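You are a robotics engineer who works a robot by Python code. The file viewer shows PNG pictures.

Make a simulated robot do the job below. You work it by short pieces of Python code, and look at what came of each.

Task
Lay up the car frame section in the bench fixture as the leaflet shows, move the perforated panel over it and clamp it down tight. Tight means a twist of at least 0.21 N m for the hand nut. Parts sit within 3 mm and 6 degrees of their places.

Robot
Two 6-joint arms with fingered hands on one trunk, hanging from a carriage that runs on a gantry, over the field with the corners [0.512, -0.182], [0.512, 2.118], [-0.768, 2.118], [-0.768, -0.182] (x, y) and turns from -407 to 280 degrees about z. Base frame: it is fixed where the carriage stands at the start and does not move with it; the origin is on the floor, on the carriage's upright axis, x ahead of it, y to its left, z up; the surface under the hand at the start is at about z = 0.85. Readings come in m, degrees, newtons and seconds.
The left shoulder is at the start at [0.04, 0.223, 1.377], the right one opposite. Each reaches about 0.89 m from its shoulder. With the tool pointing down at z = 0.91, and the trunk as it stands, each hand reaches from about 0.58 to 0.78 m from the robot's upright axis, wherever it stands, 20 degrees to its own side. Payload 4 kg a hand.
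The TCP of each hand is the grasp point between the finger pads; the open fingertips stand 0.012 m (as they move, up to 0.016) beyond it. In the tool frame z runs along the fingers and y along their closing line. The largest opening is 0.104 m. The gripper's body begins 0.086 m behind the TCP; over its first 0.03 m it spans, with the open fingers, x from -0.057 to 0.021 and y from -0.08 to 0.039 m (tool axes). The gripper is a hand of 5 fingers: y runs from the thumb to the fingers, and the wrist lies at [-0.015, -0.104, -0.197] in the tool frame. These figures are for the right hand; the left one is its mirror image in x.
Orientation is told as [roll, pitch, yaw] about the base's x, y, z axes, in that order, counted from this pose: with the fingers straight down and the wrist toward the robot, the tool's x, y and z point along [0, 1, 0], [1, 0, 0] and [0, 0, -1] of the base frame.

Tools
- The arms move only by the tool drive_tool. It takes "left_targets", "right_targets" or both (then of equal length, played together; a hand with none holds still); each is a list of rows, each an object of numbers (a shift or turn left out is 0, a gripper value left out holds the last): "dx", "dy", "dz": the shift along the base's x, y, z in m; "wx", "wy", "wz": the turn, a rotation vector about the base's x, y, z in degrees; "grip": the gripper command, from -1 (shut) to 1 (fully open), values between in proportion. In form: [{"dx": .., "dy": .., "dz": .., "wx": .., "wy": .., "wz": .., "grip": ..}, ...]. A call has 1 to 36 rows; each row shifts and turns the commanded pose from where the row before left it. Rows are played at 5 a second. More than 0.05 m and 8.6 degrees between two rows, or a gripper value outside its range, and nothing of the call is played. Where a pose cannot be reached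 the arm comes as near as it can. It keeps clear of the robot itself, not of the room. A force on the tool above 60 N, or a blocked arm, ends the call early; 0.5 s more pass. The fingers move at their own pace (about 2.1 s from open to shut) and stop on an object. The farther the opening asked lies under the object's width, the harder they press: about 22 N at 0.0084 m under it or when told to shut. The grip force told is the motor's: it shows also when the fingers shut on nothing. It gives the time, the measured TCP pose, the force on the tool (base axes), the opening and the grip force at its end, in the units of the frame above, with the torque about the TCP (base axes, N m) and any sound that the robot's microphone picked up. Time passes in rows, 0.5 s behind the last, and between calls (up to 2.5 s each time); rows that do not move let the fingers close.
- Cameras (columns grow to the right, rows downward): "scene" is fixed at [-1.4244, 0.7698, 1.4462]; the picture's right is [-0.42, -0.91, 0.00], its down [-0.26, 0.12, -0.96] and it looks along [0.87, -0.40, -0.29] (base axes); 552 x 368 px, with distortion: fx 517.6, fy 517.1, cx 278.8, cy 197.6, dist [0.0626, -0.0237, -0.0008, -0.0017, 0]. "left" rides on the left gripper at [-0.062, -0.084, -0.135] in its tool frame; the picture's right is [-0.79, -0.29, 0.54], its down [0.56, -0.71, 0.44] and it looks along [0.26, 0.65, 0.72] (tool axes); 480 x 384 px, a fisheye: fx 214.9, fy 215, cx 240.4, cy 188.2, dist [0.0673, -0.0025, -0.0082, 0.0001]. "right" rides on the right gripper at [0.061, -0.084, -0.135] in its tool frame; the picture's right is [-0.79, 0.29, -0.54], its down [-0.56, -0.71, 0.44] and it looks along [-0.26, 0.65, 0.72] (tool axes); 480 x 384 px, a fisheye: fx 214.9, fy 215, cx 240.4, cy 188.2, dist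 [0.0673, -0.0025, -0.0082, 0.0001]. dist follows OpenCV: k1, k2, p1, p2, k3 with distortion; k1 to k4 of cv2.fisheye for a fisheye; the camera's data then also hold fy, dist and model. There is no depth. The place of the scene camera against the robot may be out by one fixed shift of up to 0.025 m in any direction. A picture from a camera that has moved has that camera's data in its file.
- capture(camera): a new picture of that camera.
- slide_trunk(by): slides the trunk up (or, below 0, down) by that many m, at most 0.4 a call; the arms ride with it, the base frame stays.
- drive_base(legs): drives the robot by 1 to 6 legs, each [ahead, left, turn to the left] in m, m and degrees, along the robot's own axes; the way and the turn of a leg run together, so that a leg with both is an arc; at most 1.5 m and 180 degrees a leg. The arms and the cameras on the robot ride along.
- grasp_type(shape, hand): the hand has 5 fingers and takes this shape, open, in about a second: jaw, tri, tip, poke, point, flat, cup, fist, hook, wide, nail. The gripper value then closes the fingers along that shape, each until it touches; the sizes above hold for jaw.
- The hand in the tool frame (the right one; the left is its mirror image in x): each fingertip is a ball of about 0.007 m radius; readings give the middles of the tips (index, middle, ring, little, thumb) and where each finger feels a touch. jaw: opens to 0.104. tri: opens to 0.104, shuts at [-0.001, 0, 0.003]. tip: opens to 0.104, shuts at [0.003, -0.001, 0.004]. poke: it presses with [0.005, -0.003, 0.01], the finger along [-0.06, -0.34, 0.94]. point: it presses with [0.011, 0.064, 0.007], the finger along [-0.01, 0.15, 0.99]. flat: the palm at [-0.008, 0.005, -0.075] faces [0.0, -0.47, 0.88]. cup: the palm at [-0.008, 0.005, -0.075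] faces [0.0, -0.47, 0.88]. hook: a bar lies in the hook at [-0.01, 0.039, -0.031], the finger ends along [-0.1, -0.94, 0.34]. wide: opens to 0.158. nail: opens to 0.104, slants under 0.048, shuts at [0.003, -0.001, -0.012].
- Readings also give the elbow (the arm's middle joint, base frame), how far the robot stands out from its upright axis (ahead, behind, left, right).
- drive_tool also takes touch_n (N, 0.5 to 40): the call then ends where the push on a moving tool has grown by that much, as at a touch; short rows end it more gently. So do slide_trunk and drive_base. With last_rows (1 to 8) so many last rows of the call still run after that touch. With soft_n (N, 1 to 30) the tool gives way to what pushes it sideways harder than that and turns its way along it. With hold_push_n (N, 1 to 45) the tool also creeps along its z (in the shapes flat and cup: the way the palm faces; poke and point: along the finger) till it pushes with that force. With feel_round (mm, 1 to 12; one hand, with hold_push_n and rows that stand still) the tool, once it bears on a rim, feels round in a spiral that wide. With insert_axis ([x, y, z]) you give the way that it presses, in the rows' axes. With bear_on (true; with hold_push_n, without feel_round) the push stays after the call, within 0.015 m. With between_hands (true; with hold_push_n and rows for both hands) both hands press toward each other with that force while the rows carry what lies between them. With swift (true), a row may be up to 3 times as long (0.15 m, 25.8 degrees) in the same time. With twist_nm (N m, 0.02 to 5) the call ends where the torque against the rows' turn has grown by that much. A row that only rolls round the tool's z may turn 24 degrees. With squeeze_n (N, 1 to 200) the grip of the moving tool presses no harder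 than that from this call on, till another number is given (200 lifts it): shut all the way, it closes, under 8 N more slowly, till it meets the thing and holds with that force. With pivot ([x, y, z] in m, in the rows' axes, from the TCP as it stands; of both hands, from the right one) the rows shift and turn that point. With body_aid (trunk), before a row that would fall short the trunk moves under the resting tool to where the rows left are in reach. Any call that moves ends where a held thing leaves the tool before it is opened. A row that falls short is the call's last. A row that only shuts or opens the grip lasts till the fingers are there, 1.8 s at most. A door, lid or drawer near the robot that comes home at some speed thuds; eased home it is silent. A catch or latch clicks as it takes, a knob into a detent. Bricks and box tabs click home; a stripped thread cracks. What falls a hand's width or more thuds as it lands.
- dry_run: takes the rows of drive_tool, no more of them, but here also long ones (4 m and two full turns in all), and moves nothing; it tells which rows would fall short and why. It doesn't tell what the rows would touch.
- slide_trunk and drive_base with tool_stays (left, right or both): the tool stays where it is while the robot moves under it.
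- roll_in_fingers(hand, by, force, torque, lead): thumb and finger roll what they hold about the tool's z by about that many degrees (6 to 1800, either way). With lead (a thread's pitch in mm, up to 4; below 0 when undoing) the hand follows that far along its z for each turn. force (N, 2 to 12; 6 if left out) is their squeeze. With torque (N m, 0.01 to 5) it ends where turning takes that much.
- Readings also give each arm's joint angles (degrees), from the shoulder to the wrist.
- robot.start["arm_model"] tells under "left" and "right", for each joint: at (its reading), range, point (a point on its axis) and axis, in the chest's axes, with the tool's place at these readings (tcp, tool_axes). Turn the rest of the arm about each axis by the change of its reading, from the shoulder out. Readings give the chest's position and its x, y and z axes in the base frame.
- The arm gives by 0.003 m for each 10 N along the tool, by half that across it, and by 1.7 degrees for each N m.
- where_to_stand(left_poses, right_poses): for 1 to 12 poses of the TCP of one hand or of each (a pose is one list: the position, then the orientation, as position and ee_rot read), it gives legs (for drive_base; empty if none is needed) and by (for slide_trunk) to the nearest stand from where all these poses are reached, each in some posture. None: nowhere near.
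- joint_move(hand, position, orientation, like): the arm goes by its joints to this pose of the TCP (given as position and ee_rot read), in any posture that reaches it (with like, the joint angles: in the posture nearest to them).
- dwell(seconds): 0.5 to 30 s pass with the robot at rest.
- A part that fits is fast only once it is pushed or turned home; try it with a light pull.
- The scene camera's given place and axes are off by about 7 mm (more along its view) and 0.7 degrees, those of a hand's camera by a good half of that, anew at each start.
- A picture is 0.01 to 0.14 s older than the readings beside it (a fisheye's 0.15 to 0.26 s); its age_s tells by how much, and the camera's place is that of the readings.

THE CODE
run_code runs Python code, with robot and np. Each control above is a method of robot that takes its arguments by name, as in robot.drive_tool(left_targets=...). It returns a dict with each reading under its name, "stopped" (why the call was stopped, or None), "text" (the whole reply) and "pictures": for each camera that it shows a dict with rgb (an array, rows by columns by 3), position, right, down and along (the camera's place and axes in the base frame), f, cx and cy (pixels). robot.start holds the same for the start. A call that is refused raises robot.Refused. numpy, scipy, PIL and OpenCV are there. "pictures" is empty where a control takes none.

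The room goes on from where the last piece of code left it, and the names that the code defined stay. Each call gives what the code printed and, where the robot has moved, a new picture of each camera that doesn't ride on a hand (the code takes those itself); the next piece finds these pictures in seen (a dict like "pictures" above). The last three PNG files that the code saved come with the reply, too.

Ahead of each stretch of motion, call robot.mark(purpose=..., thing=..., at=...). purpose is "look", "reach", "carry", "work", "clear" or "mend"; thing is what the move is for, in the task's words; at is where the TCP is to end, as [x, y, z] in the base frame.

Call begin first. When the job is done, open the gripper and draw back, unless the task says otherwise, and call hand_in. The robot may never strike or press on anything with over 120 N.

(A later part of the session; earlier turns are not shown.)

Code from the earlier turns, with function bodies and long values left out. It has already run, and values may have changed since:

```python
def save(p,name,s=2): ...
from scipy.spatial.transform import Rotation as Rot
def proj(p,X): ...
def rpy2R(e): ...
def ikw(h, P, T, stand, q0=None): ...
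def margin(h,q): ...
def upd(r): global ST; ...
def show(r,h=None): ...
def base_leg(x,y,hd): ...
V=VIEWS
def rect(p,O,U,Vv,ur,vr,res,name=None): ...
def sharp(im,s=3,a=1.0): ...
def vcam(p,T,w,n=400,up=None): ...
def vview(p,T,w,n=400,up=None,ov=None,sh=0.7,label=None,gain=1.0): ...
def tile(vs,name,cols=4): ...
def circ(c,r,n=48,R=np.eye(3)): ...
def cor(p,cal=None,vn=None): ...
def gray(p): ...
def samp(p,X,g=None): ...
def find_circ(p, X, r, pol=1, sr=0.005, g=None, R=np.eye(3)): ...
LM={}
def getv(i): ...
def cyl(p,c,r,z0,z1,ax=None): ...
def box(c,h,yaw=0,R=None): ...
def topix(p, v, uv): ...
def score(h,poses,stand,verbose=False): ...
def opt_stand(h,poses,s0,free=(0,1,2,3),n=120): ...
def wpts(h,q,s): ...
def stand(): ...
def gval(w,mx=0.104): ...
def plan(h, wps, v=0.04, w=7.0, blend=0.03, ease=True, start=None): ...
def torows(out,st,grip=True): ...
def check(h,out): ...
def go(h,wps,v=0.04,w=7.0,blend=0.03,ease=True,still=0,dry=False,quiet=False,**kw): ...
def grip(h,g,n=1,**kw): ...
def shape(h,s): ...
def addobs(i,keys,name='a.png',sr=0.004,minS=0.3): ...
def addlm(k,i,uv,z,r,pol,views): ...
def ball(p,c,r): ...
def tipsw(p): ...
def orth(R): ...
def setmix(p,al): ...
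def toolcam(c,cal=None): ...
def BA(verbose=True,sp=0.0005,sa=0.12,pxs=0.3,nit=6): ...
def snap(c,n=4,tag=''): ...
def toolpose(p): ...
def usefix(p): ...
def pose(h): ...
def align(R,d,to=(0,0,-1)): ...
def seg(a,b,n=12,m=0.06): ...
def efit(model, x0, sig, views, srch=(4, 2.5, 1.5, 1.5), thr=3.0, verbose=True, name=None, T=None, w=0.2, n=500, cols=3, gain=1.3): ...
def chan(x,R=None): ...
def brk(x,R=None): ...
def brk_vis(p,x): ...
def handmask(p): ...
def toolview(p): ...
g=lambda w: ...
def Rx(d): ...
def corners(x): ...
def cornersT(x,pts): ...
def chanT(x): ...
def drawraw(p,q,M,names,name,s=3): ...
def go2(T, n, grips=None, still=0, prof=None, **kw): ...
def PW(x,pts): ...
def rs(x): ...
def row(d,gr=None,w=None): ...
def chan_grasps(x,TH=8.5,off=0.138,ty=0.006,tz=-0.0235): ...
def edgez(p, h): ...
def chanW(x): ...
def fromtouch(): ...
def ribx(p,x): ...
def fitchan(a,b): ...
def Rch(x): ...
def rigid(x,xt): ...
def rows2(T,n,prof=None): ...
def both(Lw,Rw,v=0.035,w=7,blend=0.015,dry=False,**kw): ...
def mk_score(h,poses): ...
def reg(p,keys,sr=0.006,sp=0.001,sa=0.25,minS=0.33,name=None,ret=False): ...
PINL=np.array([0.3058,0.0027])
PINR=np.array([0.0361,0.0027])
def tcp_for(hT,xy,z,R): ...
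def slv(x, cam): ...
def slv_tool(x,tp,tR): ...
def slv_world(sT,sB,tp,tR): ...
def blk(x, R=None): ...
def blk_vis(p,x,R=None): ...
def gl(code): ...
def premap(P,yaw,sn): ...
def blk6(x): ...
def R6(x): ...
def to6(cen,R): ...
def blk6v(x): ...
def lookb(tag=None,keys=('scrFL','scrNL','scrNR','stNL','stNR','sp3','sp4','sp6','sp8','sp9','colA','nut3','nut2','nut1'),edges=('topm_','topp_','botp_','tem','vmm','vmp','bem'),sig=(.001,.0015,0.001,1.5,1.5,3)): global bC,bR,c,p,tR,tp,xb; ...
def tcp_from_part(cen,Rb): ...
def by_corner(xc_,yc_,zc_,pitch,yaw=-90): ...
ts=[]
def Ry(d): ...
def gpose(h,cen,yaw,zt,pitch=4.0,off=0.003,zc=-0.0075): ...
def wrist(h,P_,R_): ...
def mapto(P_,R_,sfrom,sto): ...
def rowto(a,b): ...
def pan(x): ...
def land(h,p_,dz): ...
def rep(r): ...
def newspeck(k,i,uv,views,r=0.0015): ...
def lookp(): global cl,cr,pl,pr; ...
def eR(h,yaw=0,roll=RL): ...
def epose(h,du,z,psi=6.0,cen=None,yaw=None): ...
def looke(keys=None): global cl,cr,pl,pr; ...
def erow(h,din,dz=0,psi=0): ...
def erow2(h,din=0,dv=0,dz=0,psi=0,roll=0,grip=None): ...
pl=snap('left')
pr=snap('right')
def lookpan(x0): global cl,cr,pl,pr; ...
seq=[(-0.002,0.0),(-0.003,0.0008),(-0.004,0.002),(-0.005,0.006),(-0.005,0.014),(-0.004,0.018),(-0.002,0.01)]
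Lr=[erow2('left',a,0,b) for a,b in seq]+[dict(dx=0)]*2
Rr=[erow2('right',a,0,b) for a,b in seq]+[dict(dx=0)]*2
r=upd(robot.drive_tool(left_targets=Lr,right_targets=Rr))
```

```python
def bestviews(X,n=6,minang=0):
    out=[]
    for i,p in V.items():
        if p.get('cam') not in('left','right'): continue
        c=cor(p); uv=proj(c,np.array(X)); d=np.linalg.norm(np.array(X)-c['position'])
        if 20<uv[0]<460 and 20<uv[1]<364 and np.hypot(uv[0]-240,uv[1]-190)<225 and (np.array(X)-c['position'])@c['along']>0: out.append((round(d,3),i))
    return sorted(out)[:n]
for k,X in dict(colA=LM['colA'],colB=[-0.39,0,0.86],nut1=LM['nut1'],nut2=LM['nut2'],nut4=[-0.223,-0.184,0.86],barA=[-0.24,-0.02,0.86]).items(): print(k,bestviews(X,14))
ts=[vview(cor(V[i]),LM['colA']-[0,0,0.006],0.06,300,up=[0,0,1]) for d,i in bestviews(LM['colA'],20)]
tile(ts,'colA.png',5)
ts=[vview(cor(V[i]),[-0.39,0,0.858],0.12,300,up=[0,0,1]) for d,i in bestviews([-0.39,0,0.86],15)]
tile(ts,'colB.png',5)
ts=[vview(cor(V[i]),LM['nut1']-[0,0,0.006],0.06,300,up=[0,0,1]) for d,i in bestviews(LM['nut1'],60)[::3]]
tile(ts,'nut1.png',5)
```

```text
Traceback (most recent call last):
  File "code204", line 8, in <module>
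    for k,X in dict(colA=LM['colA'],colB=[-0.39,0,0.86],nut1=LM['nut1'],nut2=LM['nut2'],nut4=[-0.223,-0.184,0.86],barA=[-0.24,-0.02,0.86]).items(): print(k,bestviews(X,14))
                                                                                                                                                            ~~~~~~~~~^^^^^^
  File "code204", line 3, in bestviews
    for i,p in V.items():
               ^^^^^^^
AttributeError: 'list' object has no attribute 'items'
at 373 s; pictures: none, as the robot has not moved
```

```python
def bestviews(X,n=6,minang=0):
    out=[]
    for i,p in enumerate(V):
        if p is None or p.get('cam') not in('left','right'): continue
        c=cor(p); uv=proj(c,np.array(X)); d=np.linalg.norm(np.array(X)-c['position'])
        if 20<uv[0]<460 and 20<uv[1]<364 and np.hypot(uv[0]-240,uv[1]-190)<225 and (np.array(X)-c['position'])@c['along']>0: out.append((round(float(d),3),i))
    return sorted(out)[:n]
print(V[100]['id'])
for k,X in dict(colA=LM['colA'],colB=[-0.39,0,0.86],nut1=LM['nut1'],nut2=LM['nut2'],nut4=[-0.223,-0.184,0.86],barA=[-0.24,-0.02,0.86]).items(): print(k,bestviews(X,14))
ts=[vview(cor(V[i]),LM['colA']-[0,0,0.006],0.06,300,up=[0,0,1]) for d,i in bestviews(LM['colA'],40)[::2]]
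tile(ts,'colA.png',5)
ts=[vview(cor(V[i]),[-0.39,0,0.858],0.12,300,up=[0,0,1]) for d,i in bestviews([-0.39,0,0.86],15)]
tile(ts,'colB.png',5)
ts=[vview(cor(V[i]),LM['nut1']-[0,0,0.006],0.06,300,up=[0,0,1]) for d,i in bestviews(LM['nut1'],60)[::3]]
tile(ts,'nut1.png',5)
```

```text
100
colA [(0.161, 129), (0.163, 137), (0.166, 131), (0.172, 139), (0.172, 141), (0.174, 133), (0.174, 135), (0.203, 127), (0.265, 111), (0.266, 121), (0.266, 123), (0.267, 117), (0.268, 115), (0.269, 113)]
colB [(0.447, 156), (0.482, 15), (0.49, 14), (0.496, 13), (0.498, 12), (0.5, 5), (0.513, 11), (0.526, 69), (0.55, 80), (0.55, 84), (0.557, 67), (0.557, 71), (0.574, 65), (0.58, 79)]
nut1 [(0.245, 154), (0.251, 150), (0.251, 152), (0.274, 15), (0.279, 69), (0.279, 148), (0.286, 14), (0.288, 156), (0.291, 80), (0.296, 13), (0.299, 144), (0.299, 146), (0.3, 12), (0.3, 84)]
nut2 [(0.238, 154), (0.244, 150), (0.244, 152), (0.262, 15), (0.273, 69), (0.273, 148), (0.277, 14), (0.28, 156), (0.285, 13), (0.289, 12), (0.296, 144), (0.296, 146), (0.299, 80), (0.304, 84)]
nut4 [(0.151, 112), (0.151, 118), (0.154, 120), (0.154, 122), (0.155, 116), (0.155, 124), (0.157, 126), (0.158, 114), (0.17, 132), (0.175, 134), (0.175, 136), (0.177, 130), (0.18, 138), (0.184, 140)]
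barA [(0.327, 154), (0.332, 150), (0.332, 152), (0.351, 156), (0.354, 148), (0.368, 15), (0.375, 144), (0.376, 146), (0.378, 14), (0.386, 13), (0.389, 12), (0.398, 69), (0.407, 11), (0.418, 80)]
at 373 s; pictures: colA.png, colB.png, nut1.png
```

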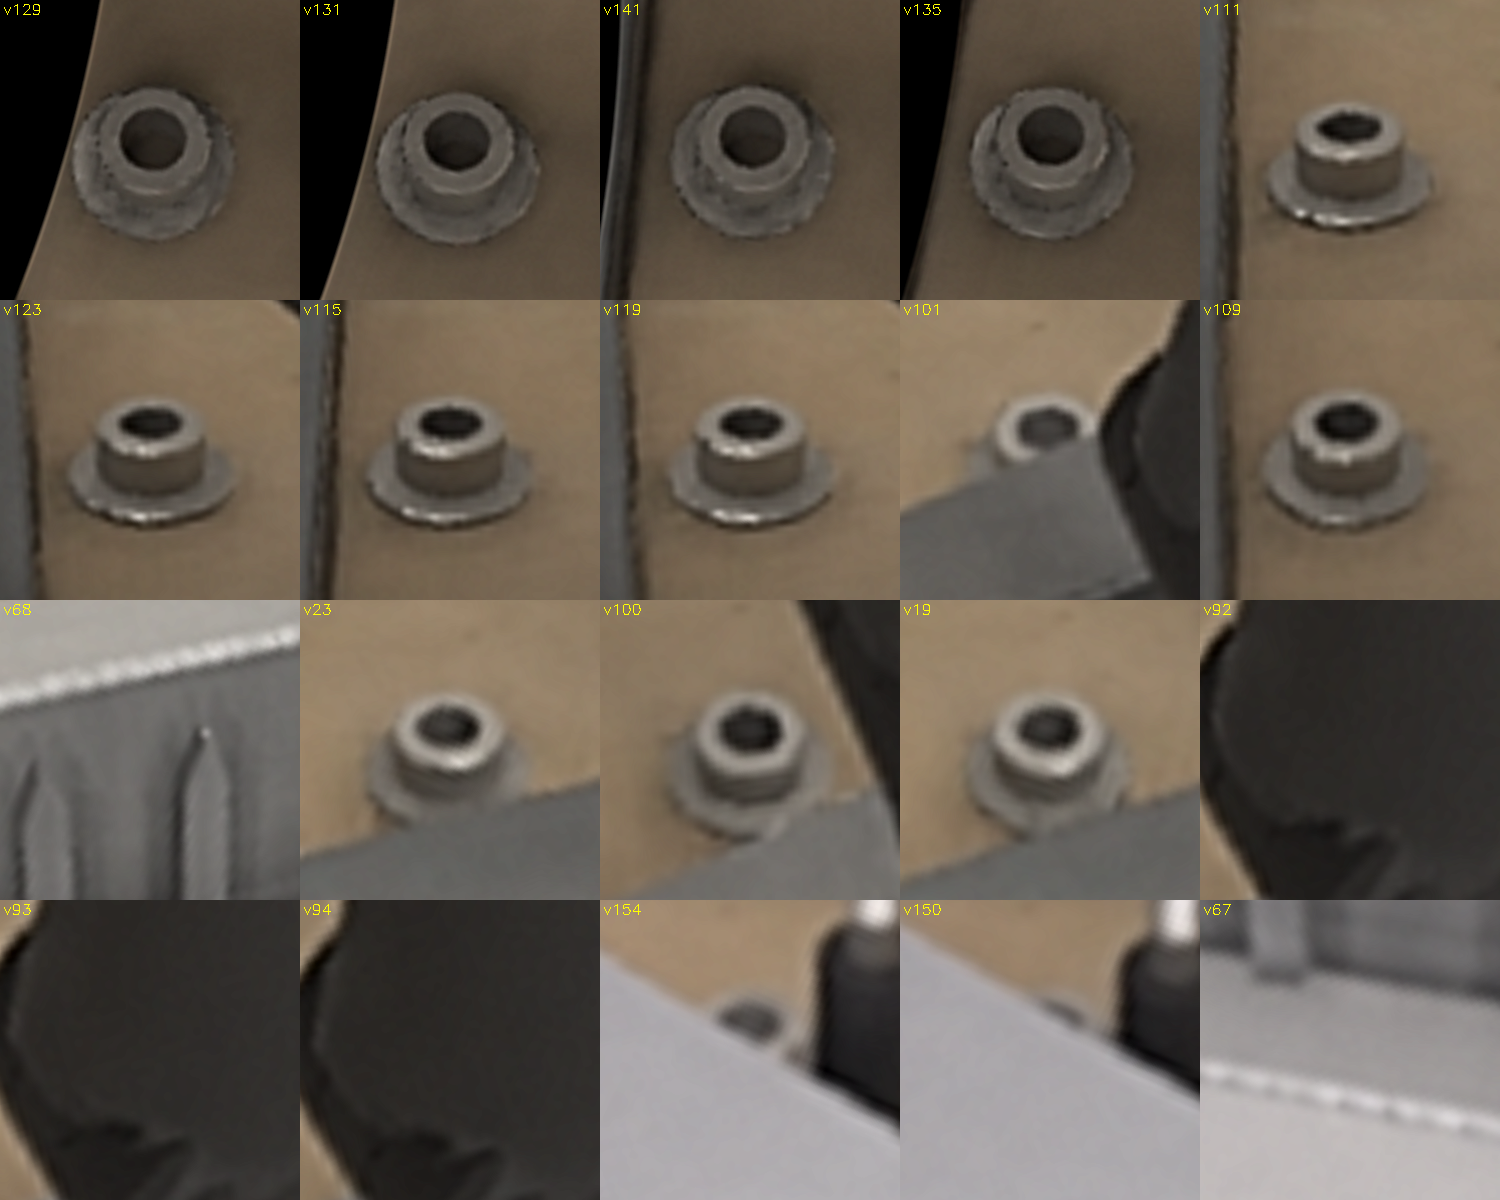

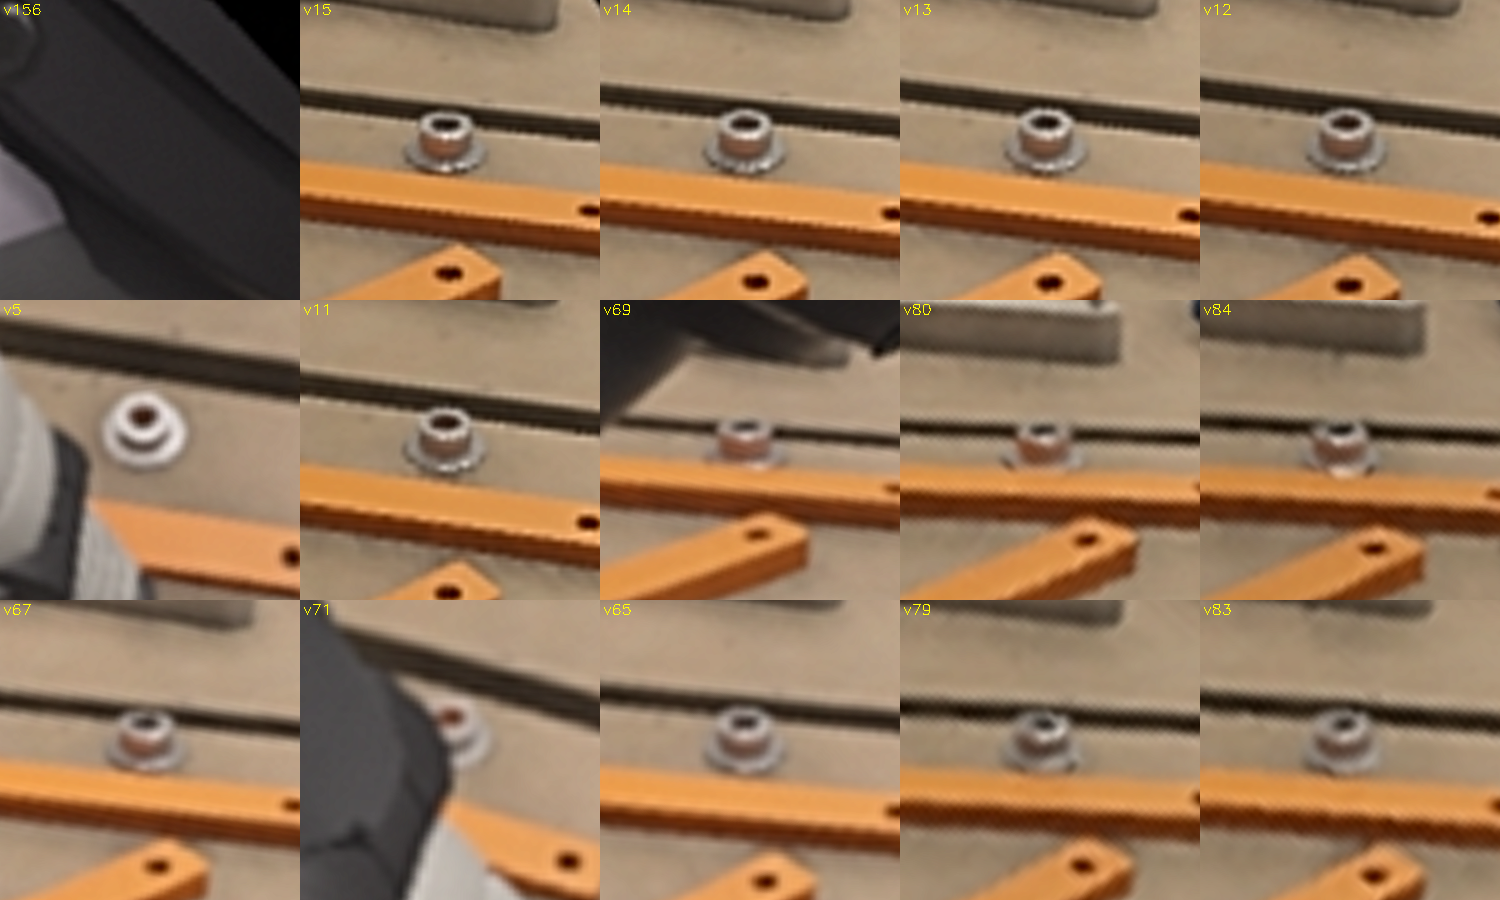

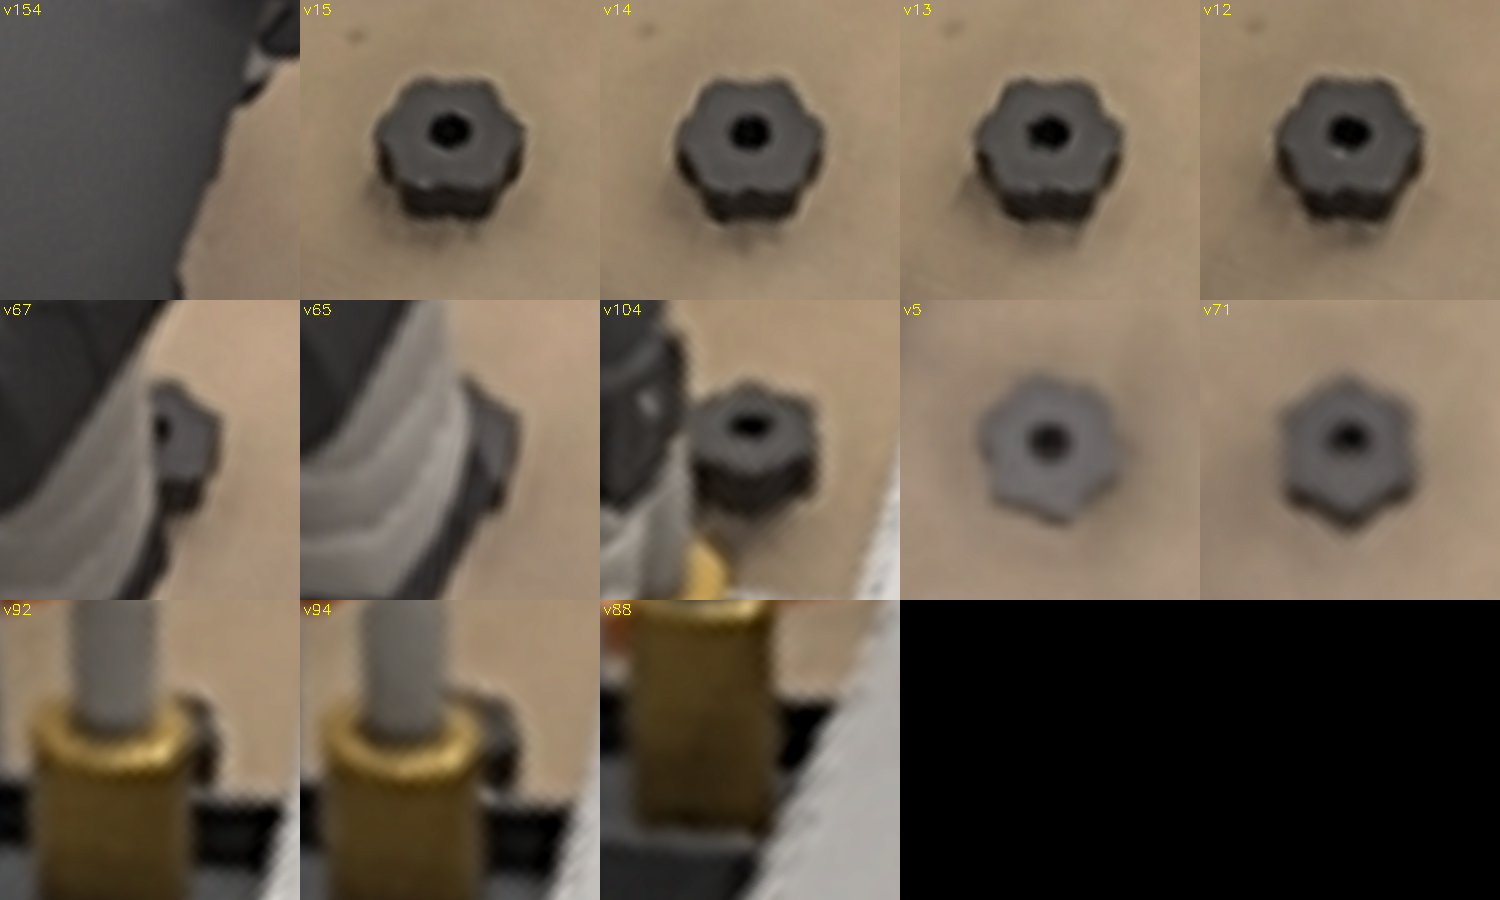

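```python
def col(x):
    # x: cx,cy,ztop,rhole,rhub,rfl,dz(top to flange top),roll,pitch
    R=Rot.from_euler('xy',[x[7],x[8]],degrees=True).as_matrix() if len(x)>7 else np.eye(3); c=np.array(x[:3])
    return dict(hole=circ(c,x[3],24,R),hub=circ(c,x[4],24,R),fl=circ(c-R[:,2]*x[6],x[5],32,R))
xa=efit(col,[0.1533,-0.122,0.8643,0.0062,0.0105,0.016,0.012],[.002,.002,.002,.001,.001,.002,.002],[(cor(V[i]),['hole','hub','fl']) for i in(129,131,141,135,111,123,115,109)],srch=(2,1.5,1),name='fit.png',w=0.06,n=300,cols=4)
xb=efit(col,[-0.39,0.0,xa[2],*xa[3:]],[.004,.004,0,0,0,0,0],[(cor(V[i]),['hole','fl']) for i in(15,14,13,12,5,11)],srch=(2,1.5,1),name='fit2.png',w=0.06,n=300,cols=3)
# leaflet
c=cor(V[156]); 
ts=[vview(cor(V[i]),[0.17,-0.38,0.97],0.5,900,up=[0,0,1],gain=1.0) for i in (142,)]
print(bestviews([0.17,-0.36,0.95],12))
i=bestviews([0.17,-0.36,0.95],12)[0][1]
tile([vview(cor(V[i]),[0.17,-0.36,0.93],0.5,1400,up=[0,0,1])],'leaf.png',1)
```

```text
fit [ 0.1536 -0.1225  0.8638  0.0064  0.0108  0.0164  0.0122] n 595 med px 0.28
fit [-0.3939 -0.0022  0.8638  0.0064  0.0108  0.0164  0.0122] n 274 med px 0.24
[(0.25, 131), (0.251, 129), (0.253, 137), (0.254, 53), (0.256, 133), (0.256, 135), (0.259, 139), (0.259, 141), (0.27, 127), (0.277, 47), (0.278, 43), (0.278, 45)]
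at 373 s; pictures: fit.png, fit2.png, leaf.png
```

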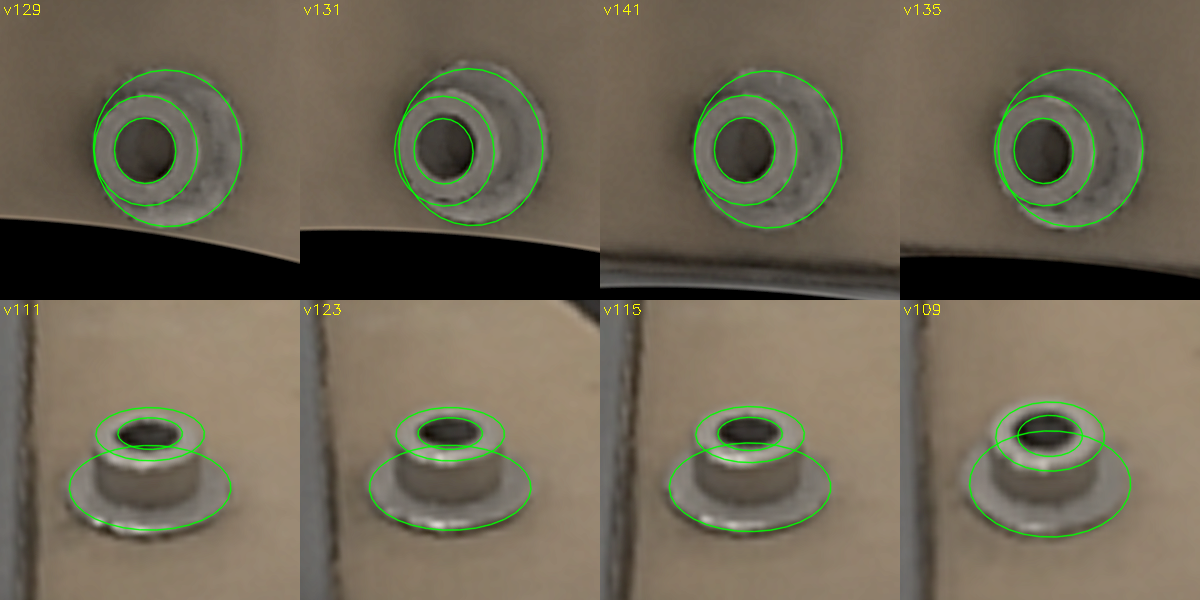

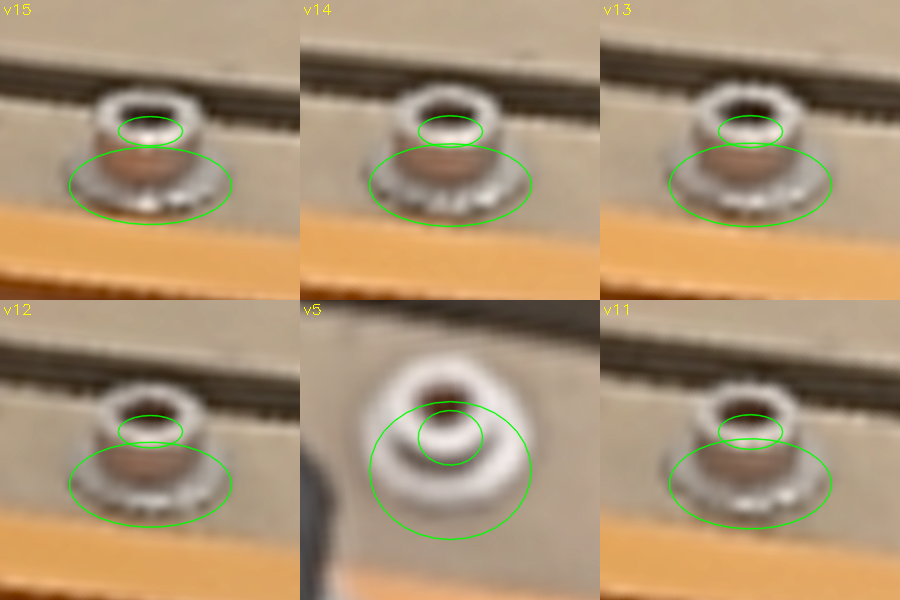

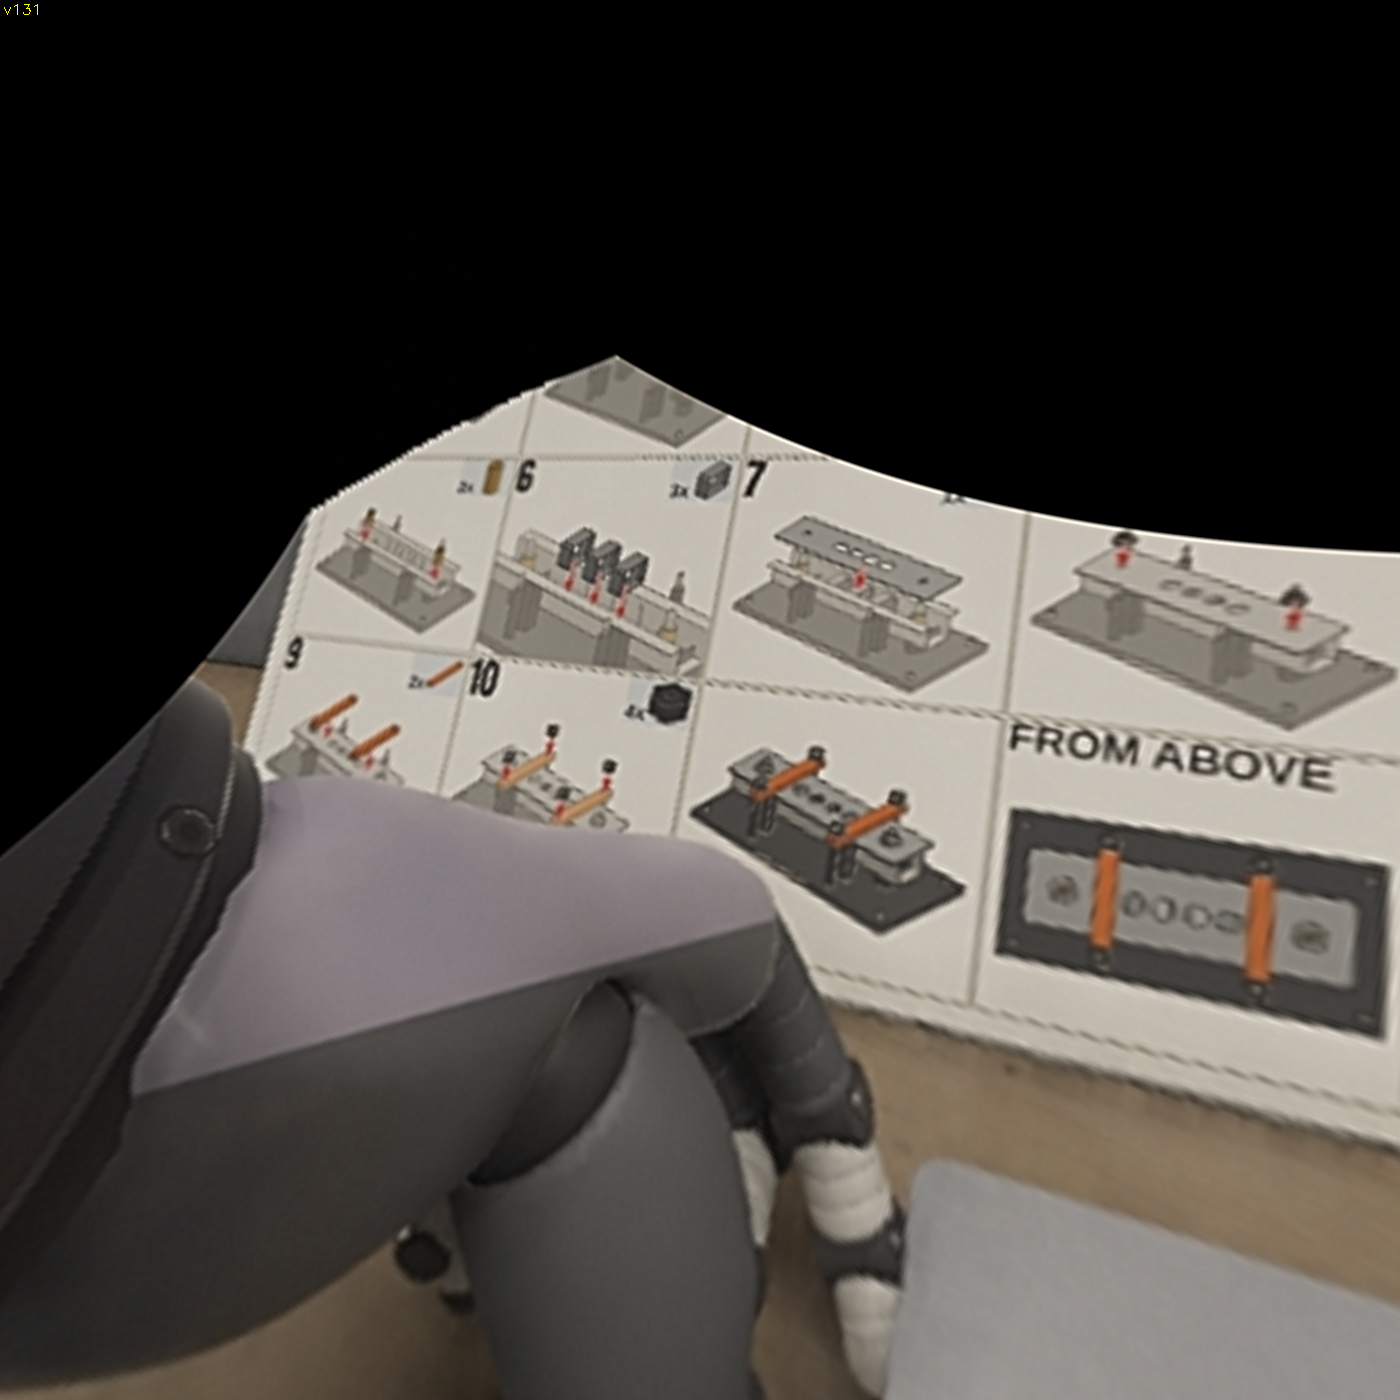

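```python
COLA=np.array([0.1536,-0.1225,0.8643])
xb=efit(col,[-0.401,-0.003,xa[2],*xa[3:]],[.003,.003,0,0,0,0,0],[(cor(V[i]),['hole','hub','fl']) for i in(15,14,13,12,5,11,108)],srch=(1.5,1,1),name='fit2.png',w=0.06,n=300,cols=4)
for yw in(-120,-135,-150):
    print(yw); s=opt_stand('left',[(*COLA[:2],0.864,yw),(*COLA[:2],1.0,yw),(*PINL[:2],0.96,yw+10),(*PINL[:2],1.02,yw+10)],[0.17,0.55,-100,1.48])
```

```text
fit [-0.4008 -0.0044  0.8638  0.0064  0.0108  0.0164  0.0122] n 468 med px 0.21
-120
stand [   0.1544    0.5972 -119.741     1.4464]
(np.float64(0.1536), np.float64(-0.1225), 0.864, -120) 26.1 [ 30.   9.   0.  46.  14. -40. -10.] elbow [0.28 0.25 1.17]
(np.float64(0.1536), np.float64(-0.1225), 1.0, -120) 34.2 [ 26.  11.   0.  77.  12. -66.  -3.] elbow [0.3  0.27 1.16]
(np.float64(0.3058), np.float64(0.0027), 0.96, -110) 35.7 [-10.  29.   0. 106.  17. -60.  21.] elbow [0.48 0.39 1.15]
(np.float64(0.3058), np.float64(0.0027), 1.02, -110) 28.5 [-10.  36.   0. 115.  21. -67.  27.] elbow [0.52 0.37 1.17]
-135
stand [   0.1596    0.5323 -121.357     1.5142]
(np.float64(0.1536), np.float64(-0.1225), 0.864, -135) 27.0 [ 23.   9.   0.  47.  30. -37. -33.] elbow [0.29 0.22 1.21]
(np.float64(0.1536), np.float64(-0.1225), 1.0, -135) 35.6 [ 15.  13.   0.  83.  23. -62. -17.] elbow [0.33 0.24 1.2 ]
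(np.float64(0.3058), np.float64(0.0027), 0.96, -125) 36.1 [-20.  28.   0. 105.  23. -46.   5.] elbow [0.51 0.36 1.22]
(np.float64(0.3058), np.float64(0.0027), 1.02, -125) 28.4 [-24.  36.   0. 116.  24. -51.  14.] elbow [0.55 0.35 1.25]
-150
stand [   0.1393    0.4722 -119.0369    1.544 ]
(np.float64(0.1536), np.float64(-0.1225), 0.864, -150) 30.7 [ 18.  10.   0.  51.  42. -43. -56.] elbow [0.3  0.18 1.23]
(np.float64(0.1536), np.float64(-0.1225), 1.0, -150) 35.8 [  8.  13.   0.  87.  33. -65. -35.] elbow [0.34 0.22 1.22]
(np.float64(0.3058), np.float64(0.0027), 0.96, -140) 32.4 [-26.  29.   0. 106.  38. -42. -19.] elbow [0.51 0.34 1.26]
(np.float64(0.3058), np.float64(0.0027), 1.02, -140) 27.4 [-31.  37.   0. 117.  36. -45.  -7.] elbow [0.55 0.33 1.29]
at 373 s; pictures: fit2.png
```

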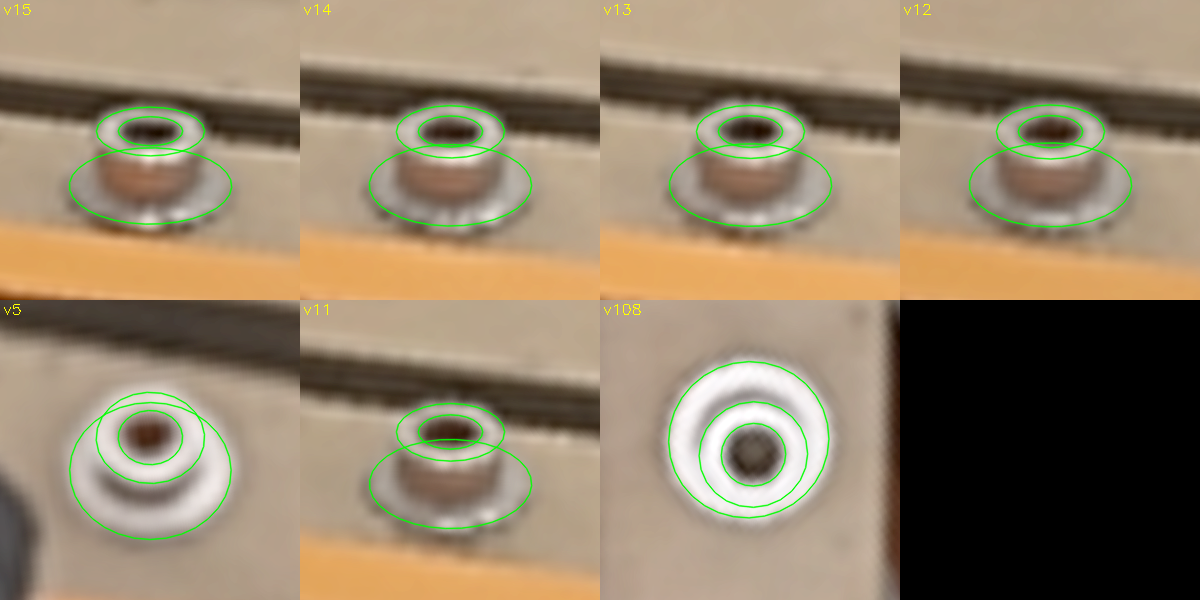

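```python
COLB=np.array([-0.4008,-0.0044,0.8643])
for yw,yw2 in((-90,-60),(-80,-50),(-100,-60)):
    print(yw); s=opt_stand('right',[(*COLB[:2],0.864,yw),(*COLB[:2],1.0,yw),(*PINR[:2],0.96,yw2),(*PINR[:2],1.02,yw2)],[-0.1,0.6,-80,1.5])
SA=[0.1393,0.4722,-119.0,stand()[3]]
print(premap([*COLA[:2],1.03],-150,SA))
```

```text
-90
stand [ -0.1015   0.7629 -58.1221   1.4281]
(np.float64(-0.4008), np.float64(-0.0044), 0.864, -90) 21.7 [ 22.  35.   0.  42.  28. -35.   9.] elbow [-0.36  0.39  1.18]
(np.float64(-0.4008), np.float64(-0.0044), 1.0, -90) 17.5 [ 10.  48.   0.  75.  32. -55.  26.] elbow [-0.45  0.42  1.2 ]
(np.float64(0.0361), np.float64(0.0027), 0.96, -60) 19.4 [ 46.   1.   0.  39.  -0. -48.   1.] elbow [-0.13  0.38  1.21]
(np.float64(0.0361), np.float64(0.0027), 1.02, -60) 19.7 [ 45.   1.   0.  53.  -0. -61.   1.] elbow [-0.14  0.38  1.21]
-80
stand [ -0.1113   0.7273 -57.2359   1.481 ]
(np.float64(-0.4008), np.float64(-0.0044), 0.864, -80) 18.2 [ 19.  34.   0.  38.  43. -29. -11.] elbow [-0.37  0.37  1.22]
(np.float64(-0.4008), np.float64(-0.0044), 1.0, -80) 17.0 [  0.  48.   0.  77.  38. -46.  18.] elbow [-0.48  0.41  1.25]
(np.float64(0.0361), np.float64(0.0027), 0.96, -50) 19.6 [ 41.   1.   0.  40.   8. -45. -11.] elbow [-0.15  0.36  1.24]
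(np.float64(0.0361), np.float64(0.0027), 1.02, -50) 19.7 [ 38.   1.   0.  56.   7. -58.  -9.] elbow [-0.15  0.37  1.23]
-100
stand [ -0.113    0.751  -56.0889   1.4509]
(np.float64(-0.4008), np.float64(-0.0044), 0.864, -100) 22.4 [ 18.  33.   0.  42.  14. -33.  32.] elbow [-0.36  0.39  1.18]
(np.float64(-0.4008), np.float64(-0.0044), 1.0, -100) 18.8 [  5.  46.   0.  77.  22. -56.  43.] elbow [-0.45  0.41  1.22]
(np.float64(0.0361), np.float64(0.0027), 0.96, -60) 20.3 [ 43.   2.   0.  41.  -1. -47.   4.] elbow [-0.14  0.38  1.22]
(np.float64(0.0361), np.float64(0.0027), 1.02, -60) 20.5 [ 41.   2.   0.  55.  -1. -59.   3.] elbow [-0.14  0.38  1.21]
(array([0.4531, 0.1311, 1.03  ]), np.float64(-120.91978596108817))
at 373 s; pictures: none, as the robot has not moved
```

```python
robot.mark(purpose='reach',thing='flanged collar',at=[0.1536,-0.1225,0.864])
P_,y_=premap([*COLA[:2],1.02],-150,SA)
r=both([(P_,y_,gval(0.042))],[([-0.079,0.024,1.07],-90,gval(0.042))],v=0.04,w=7.5)
shape('left','tri')
r=upd(robot.drive_base(legs=[base_leg(*SA[:3])])); show(r)
pl=snap('left'); save(pl,'l.png')
```

```text
check: rows 8 margin 29 err 0.0000 maxx 0.52 elbow z 1.21 wrist 50 [  8.  13.   0.  91.  33. -68. -33.]
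check: rows 6 margin 18 err 0.0000 maxx -0.00 elbow z 1.24 wrist 49 [ 24.  -5.   0.  77.  -6. -64.   1.]
stopped: None; time_s: 375.4; robot x, y, heading: [0.1513, 0.6444, -89.9]; chest position: [0.1516, 0.644, 1.5417]; left_position: [0.4559, 0.1295, 1.0211]; left_ee_rot: [-0.1, -0.1, -121.1]; left_force: [-0.3, 0.2, 0.3]; left_wrist_torque: [0.01, 0.02, -0.03]; left_finger_gap: 0.0429; left_grip_force: 0.0; left_joint angles: [8.6, 14.1, 0.0, 90.9, 33.7, -67.7, -33.2]; right_position: [-0.0788, 0.0244, 1.0686]; right_ee_rot: [-0.1, -0.4, -90.2]; right_force: [0.6, -0.1, -0.1]; right_wrist_torque: [0.0, -0.02, 0.01]; right_finger_gap: 0.0407; right_grip_force: 0.1; right_joint angles: [23.3, -5.4, 0.0, 76.7, -6.0, -62.7, 1.6]
  + left joints allow a turn about the tool's z of [100.0, -190.0]
  + right joints allow a turn about the tool's z of [100.0, -90.0]
tips [[-0.0103, 0.0581, 0.0025], [0.0103, 0.0514, 0.0036], [0.0268, -0.0069, -0.0551], [0.0426, -0.0099, -0.0622], [0.0001, -0.0579, 0.0017]]
stopped: None; time_s: 378.3; robot x, y, heading: [0.1364, 0.472, -119.2]; chest position: [0.1382, 0.4736, 1.5422]; left_position: [0.1525, -0.1264, 1.0206]; left_ee_rot: [-0.1, 0.1, -150.2]; left_force: [0.5, 0.0, -0.1]; left_wrist_torque: [-0.02, -0.01, -0.02]; left_finger_gap: 0.0967; left_grip_force: 0.0; left_joint angles: [8.7, 14.1, 0.0, 90.7, 33.7, -67.7, -33.1]; right_position: [-0.3645, 0.0454, 1.069]; right_ee_rot: [0.0, -0.4, -119.5]; right_force: [-0.7, -0.1, 0.6]; right_wrist_torque: [0.02, 0.0, 0.0]; right_finger_gap: 0.0407; right_grip_force: 0.0; right_joint angles: [23.3, -5.4, 0.0, 76.8, -6.0, -62.8, 1.6]
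at 378 s; pictures: scene, l.png
```

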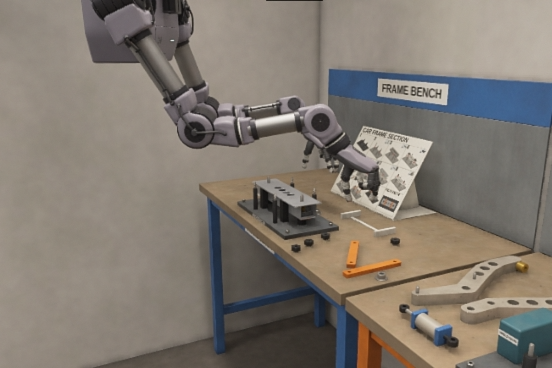

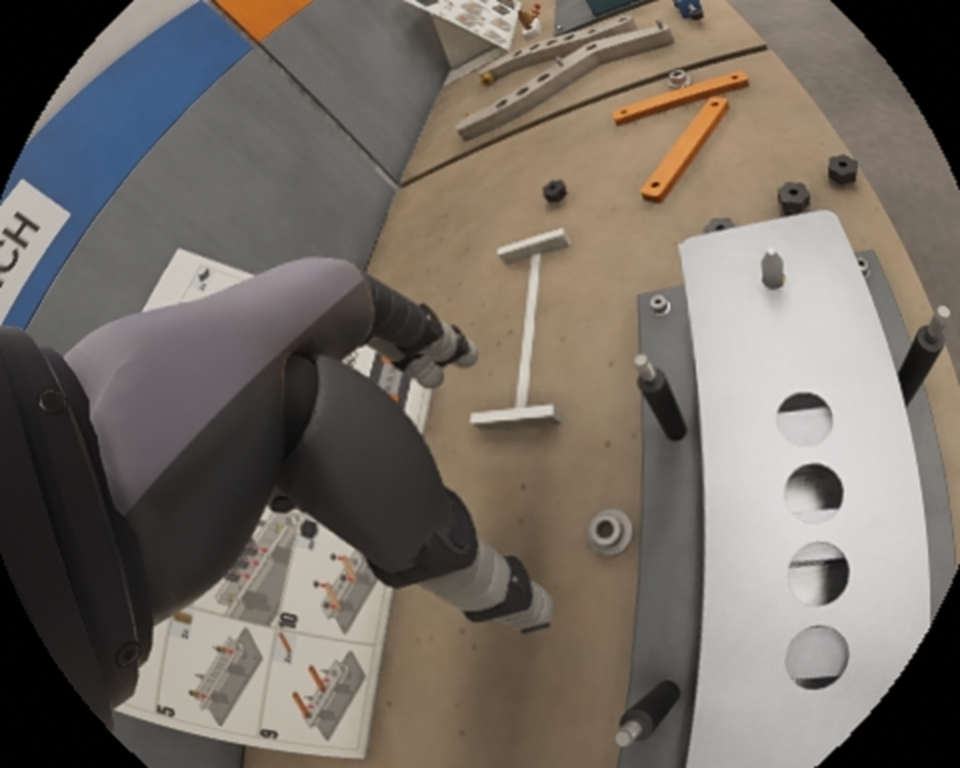

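```python
RC=rpy2R([0,0,-160]); hC=[0.001,-0.001,0]
Pg=tcp_for(hC,COLA[:2],0.8645,RC)
r=go('left',[(Pg+[0,0,0.09],RC,gval(0.05)),(Pg+[0,0,0.03],RC,gval(0.038))],v=0.035,blend=0.015,still=2,touch_n=None) if False else go('left',[(Pg+[0,0,0.09],RC,gval(0.05)),(Pg+[0,0,0.03],RC,gval(0.038))],v=0.03,blend=0.015,still=3)
print(r['left_fingertips'])
pl=snap('left'); reg(pl,['scrFR','sp6','sp8','sp9','sq1','sq2','sq3','sq5','barA1','barA2','barB1','barB2','stNR'],name='reg.png'); usefix(pl); cl=cor(pl); save(pl,'l.png')
xa2=efit(col,xa,[.002,.002,0,0,0,0,0],[(cl,['hole','hub','fl'])],srch=(2,1.5,1),name='fit.png',w=0.1,n=600)
```

```text
check: rows 6 margin 35 err 0.0000 maxx 0.34 elbow z 1.22 wrist 54 [ 17.  12.   0.  58.  45. -54. -62.]
stopped: None; time_s: 382.4; robot x, y, heading: [0.1363, 0.4716, -119.3]; chest position: [0.1381, 0.4731, 1.5422]; left_position: [0.1509, -0.1205, 0.8937]; left_ee_rot: [0.2, -0.3, -159.9]; left_force: [-0.6, 1.0, -0.7]; left_wrist_torque: [0.0, -0.01, 0.02]; left_finger_gap: 0.0371; left_grip_force: 0.1; left_joint angles: [16.2, 11.8, 0.0, 59.3, 44.9, -53.5, -61.5]
  + left_mean force [0.01, -0.26, 0.04]
  + right_mean force [-0.28, 0.19, -0.01]
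  + left joints allow a turn about the tool's z of [30.0, -140.0]
[[-0.0074, 0.0249, 0.0036], [0.0099, 0.0261, 0.0043], [0.0268, -0.0069, -0.0551], [0.0426, -0.0099, -0.0622], [0.0006, -0.0252, 0.0034]]
reg 158 [ 0.48 -0.05  0.55  0.04 -0.03 -0.01] {'scrFR': 0.2, 'sp6': 0.1, 'barA1': 0.4, 'barA2': 0.2, 'barB1': 0.1}
true pose [ 0.1514 -0.1203  0.8949] [   0.1444   -0.2692 -159.8817] read [0.1509, -0.1205, 0.8937] [0.2, -0.3, -159.9]
fit [ 0.1534 -0.1226  0.8638  0.0064  0.0108  0.0164  0.0122] n 70 med px 0.12
at 382 s; pictures: scene, reg.png, l.png, fit.png
```

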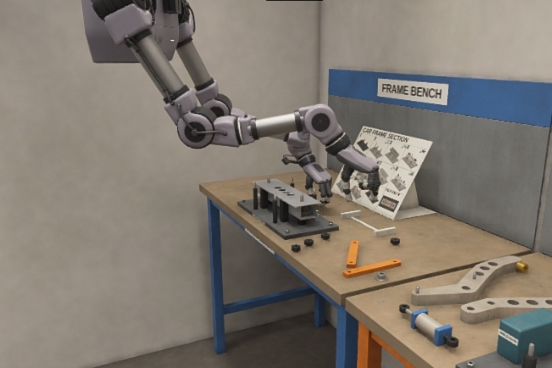

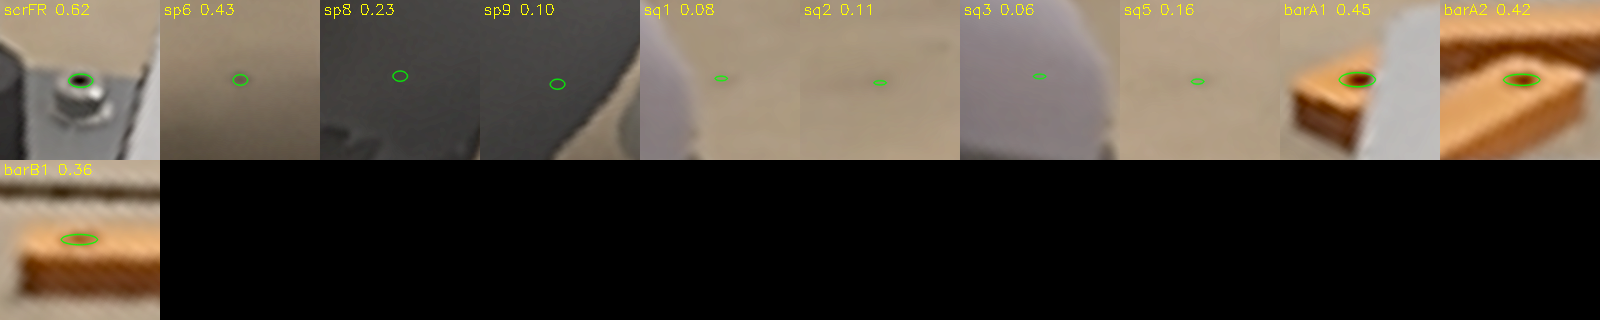

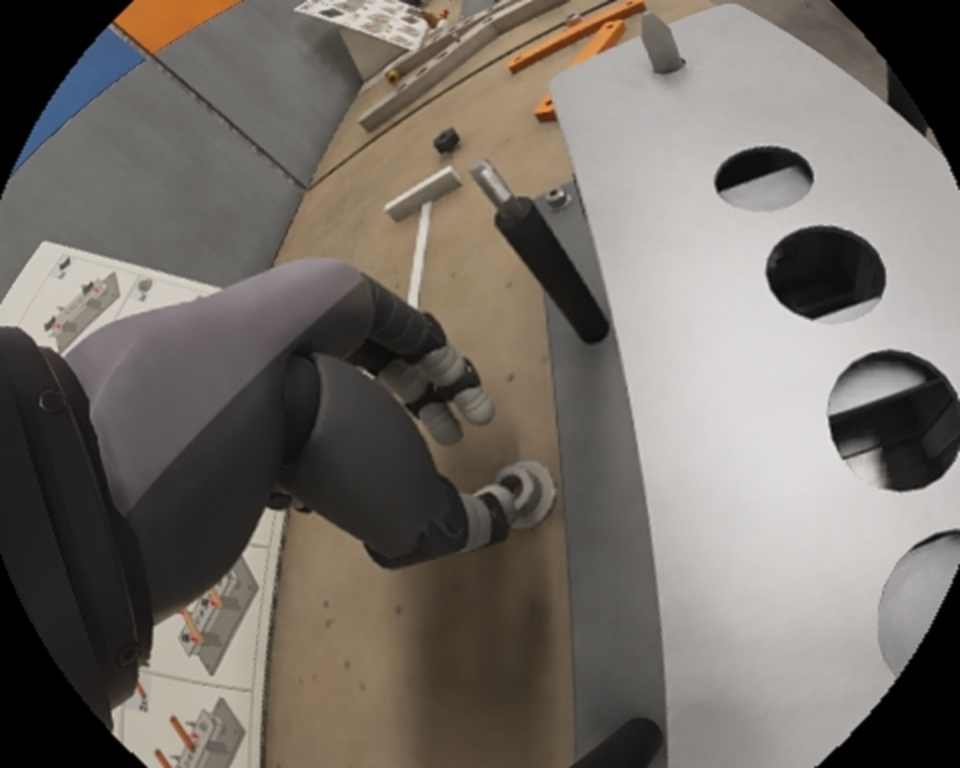

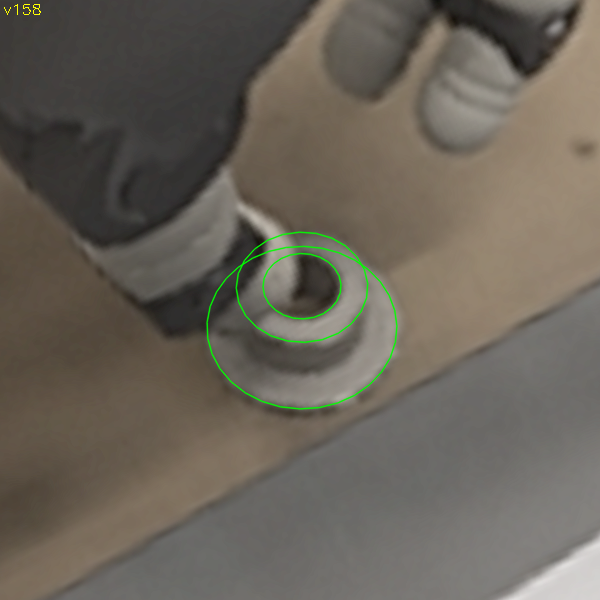

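```python
Pg=tcp_for(hC,[0.1535,-0.1226],0.8648,RC)
r=go('left',[(Pg+[0,0,0.018],RC,None),(Pg,RC,None)],v=0.008,blend=0.004,still=1,touch_n=5); 
if r['stopped'] is None:
    r=grip('left',-1,n=3,squeeze_n=10); rep(r)
pl=snap('left'); reg(pl,['scrFR','sp6','barA1','barA2','barB1']); usefix(pl); cl=cor(pl); save(pl,'l.png')
xa2=efit(col,[*xa2,0,0],[.002,.002,0.001,0,0,0,0,2,2],[(cl,['hole','hub','fl'])],srch=(2,1.5,1),name='fit.png',w=0.08,n=600)
```

```text
check: rows 5 margin 34 err 0.0000 maxx 0.31 elbow z 1.23 wrist 49 [ 22.  11.   0.  46.  49. -49. -69.]
stopped: None; time_s: 384.3; robot x, y, heading: [0.1363, 0.4716, -119.3]; chest position: [0.1381, 0.4731, 1.5422]; left_position: [0.1529, -0.1235, 0.8651]; left_ee_rot: [-0.4, 0.0, -160.4]; left_force: [0.3, -0.3, -0.4]; left_wrist_torque: [0.01, 0.0, 0.01]; left_finger_gap: 0.0373; left_grip_force: 0.0; left_joint angles: [22.0, 11.3, 0.0, 45.3, 49.0, -49.0, -70.1]
  + left joints allow a turn about the tool's z of [10.0, -120.0]
stopped: None; time_s: 386.2; robot x, y, heading: [0.1363, 0.4716, -119.3]; chest position: [0.1381, 0.4731, 1.5422]; left_position: [0.153, -0.1235, 0.8652]; left_ee_rot: [-0.4, 0.0, -160.4]; left_force: [-0.4, 0.7, 2.1]; left_wrist_torque: [0.02, 0.01, 0.0]; left_finger_gap: 0.0137; left_grip_force: 7.3; left_joint angles: [21.9, 11.3, 0.0, 45.3, 49.0, -49.0, -70.1]
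  + left_mean force [-0.12, 0.07, 0.25]
  + left_touch [[-0.0043, 0.0117, 0.0051], [0.0058, 0.0083, 0.0032], None, None, [0.0013, -0.0105, 0.0029]]
  + right_mean force [0.01, 0.08, 0.02]
  + left joints allow a turn about the tool's z of [10.0, -120.0]
tips [[-0.0069, 0.0145, 0.0037], [0.0104, 0.0132, 0.0024], [0.0253, -0.0073, -0.0596], [0.0422, -0.01, -0.0655], [0.0, -0.0159, 0.0036]]
left F [-0.12, 0.07, 0.25] tips [[-7, 14, 4], [10, 13, 2], [25, -7, -60], [42, -10, -66], [0, -16, 4]] touch [[-4.3, 11.7, 5.1], [5.8, 8.3, 3.2], None, None, [1.3, -10.5, 2.9]]
    touch z world [0.8601, 0.862, None, None, 0.8623] tip z [0.8615, 0.8627, 0.9246, 0.9304, 0.8616]
right F [0.01, 0.08, 0.02] tips [[8, 27, 4], [-11, -3, -46], [-26, -6, -55], [-42, -10, -61], [0, -29, 2]] touch []
    touch z world [] tip z [1.0656, 1.1149, 1.1242, 1.1304, 1.0666]
reg 159 [-0.04 -0.04  0.19  0.1   0.04 -0.2 ] {'scrFR': 0.4, 'sp6': 0.0, 'barA1': 0.5}
true pose [ 0.1523 -0.1233  0.8653] [  -0.3636    0.0152 -160.5708] read [0.153, -0.1235, 0.8652] [-0.4, 0.0, -160.4]
fit [ 0.1524 -0.1234  0.8648  0.0064  0.0108  0.0164  0.0122 -0.1133 -2.7784] n 65 med px 0.13
at 386 s; pictures: scene, l.png, fit.png
```

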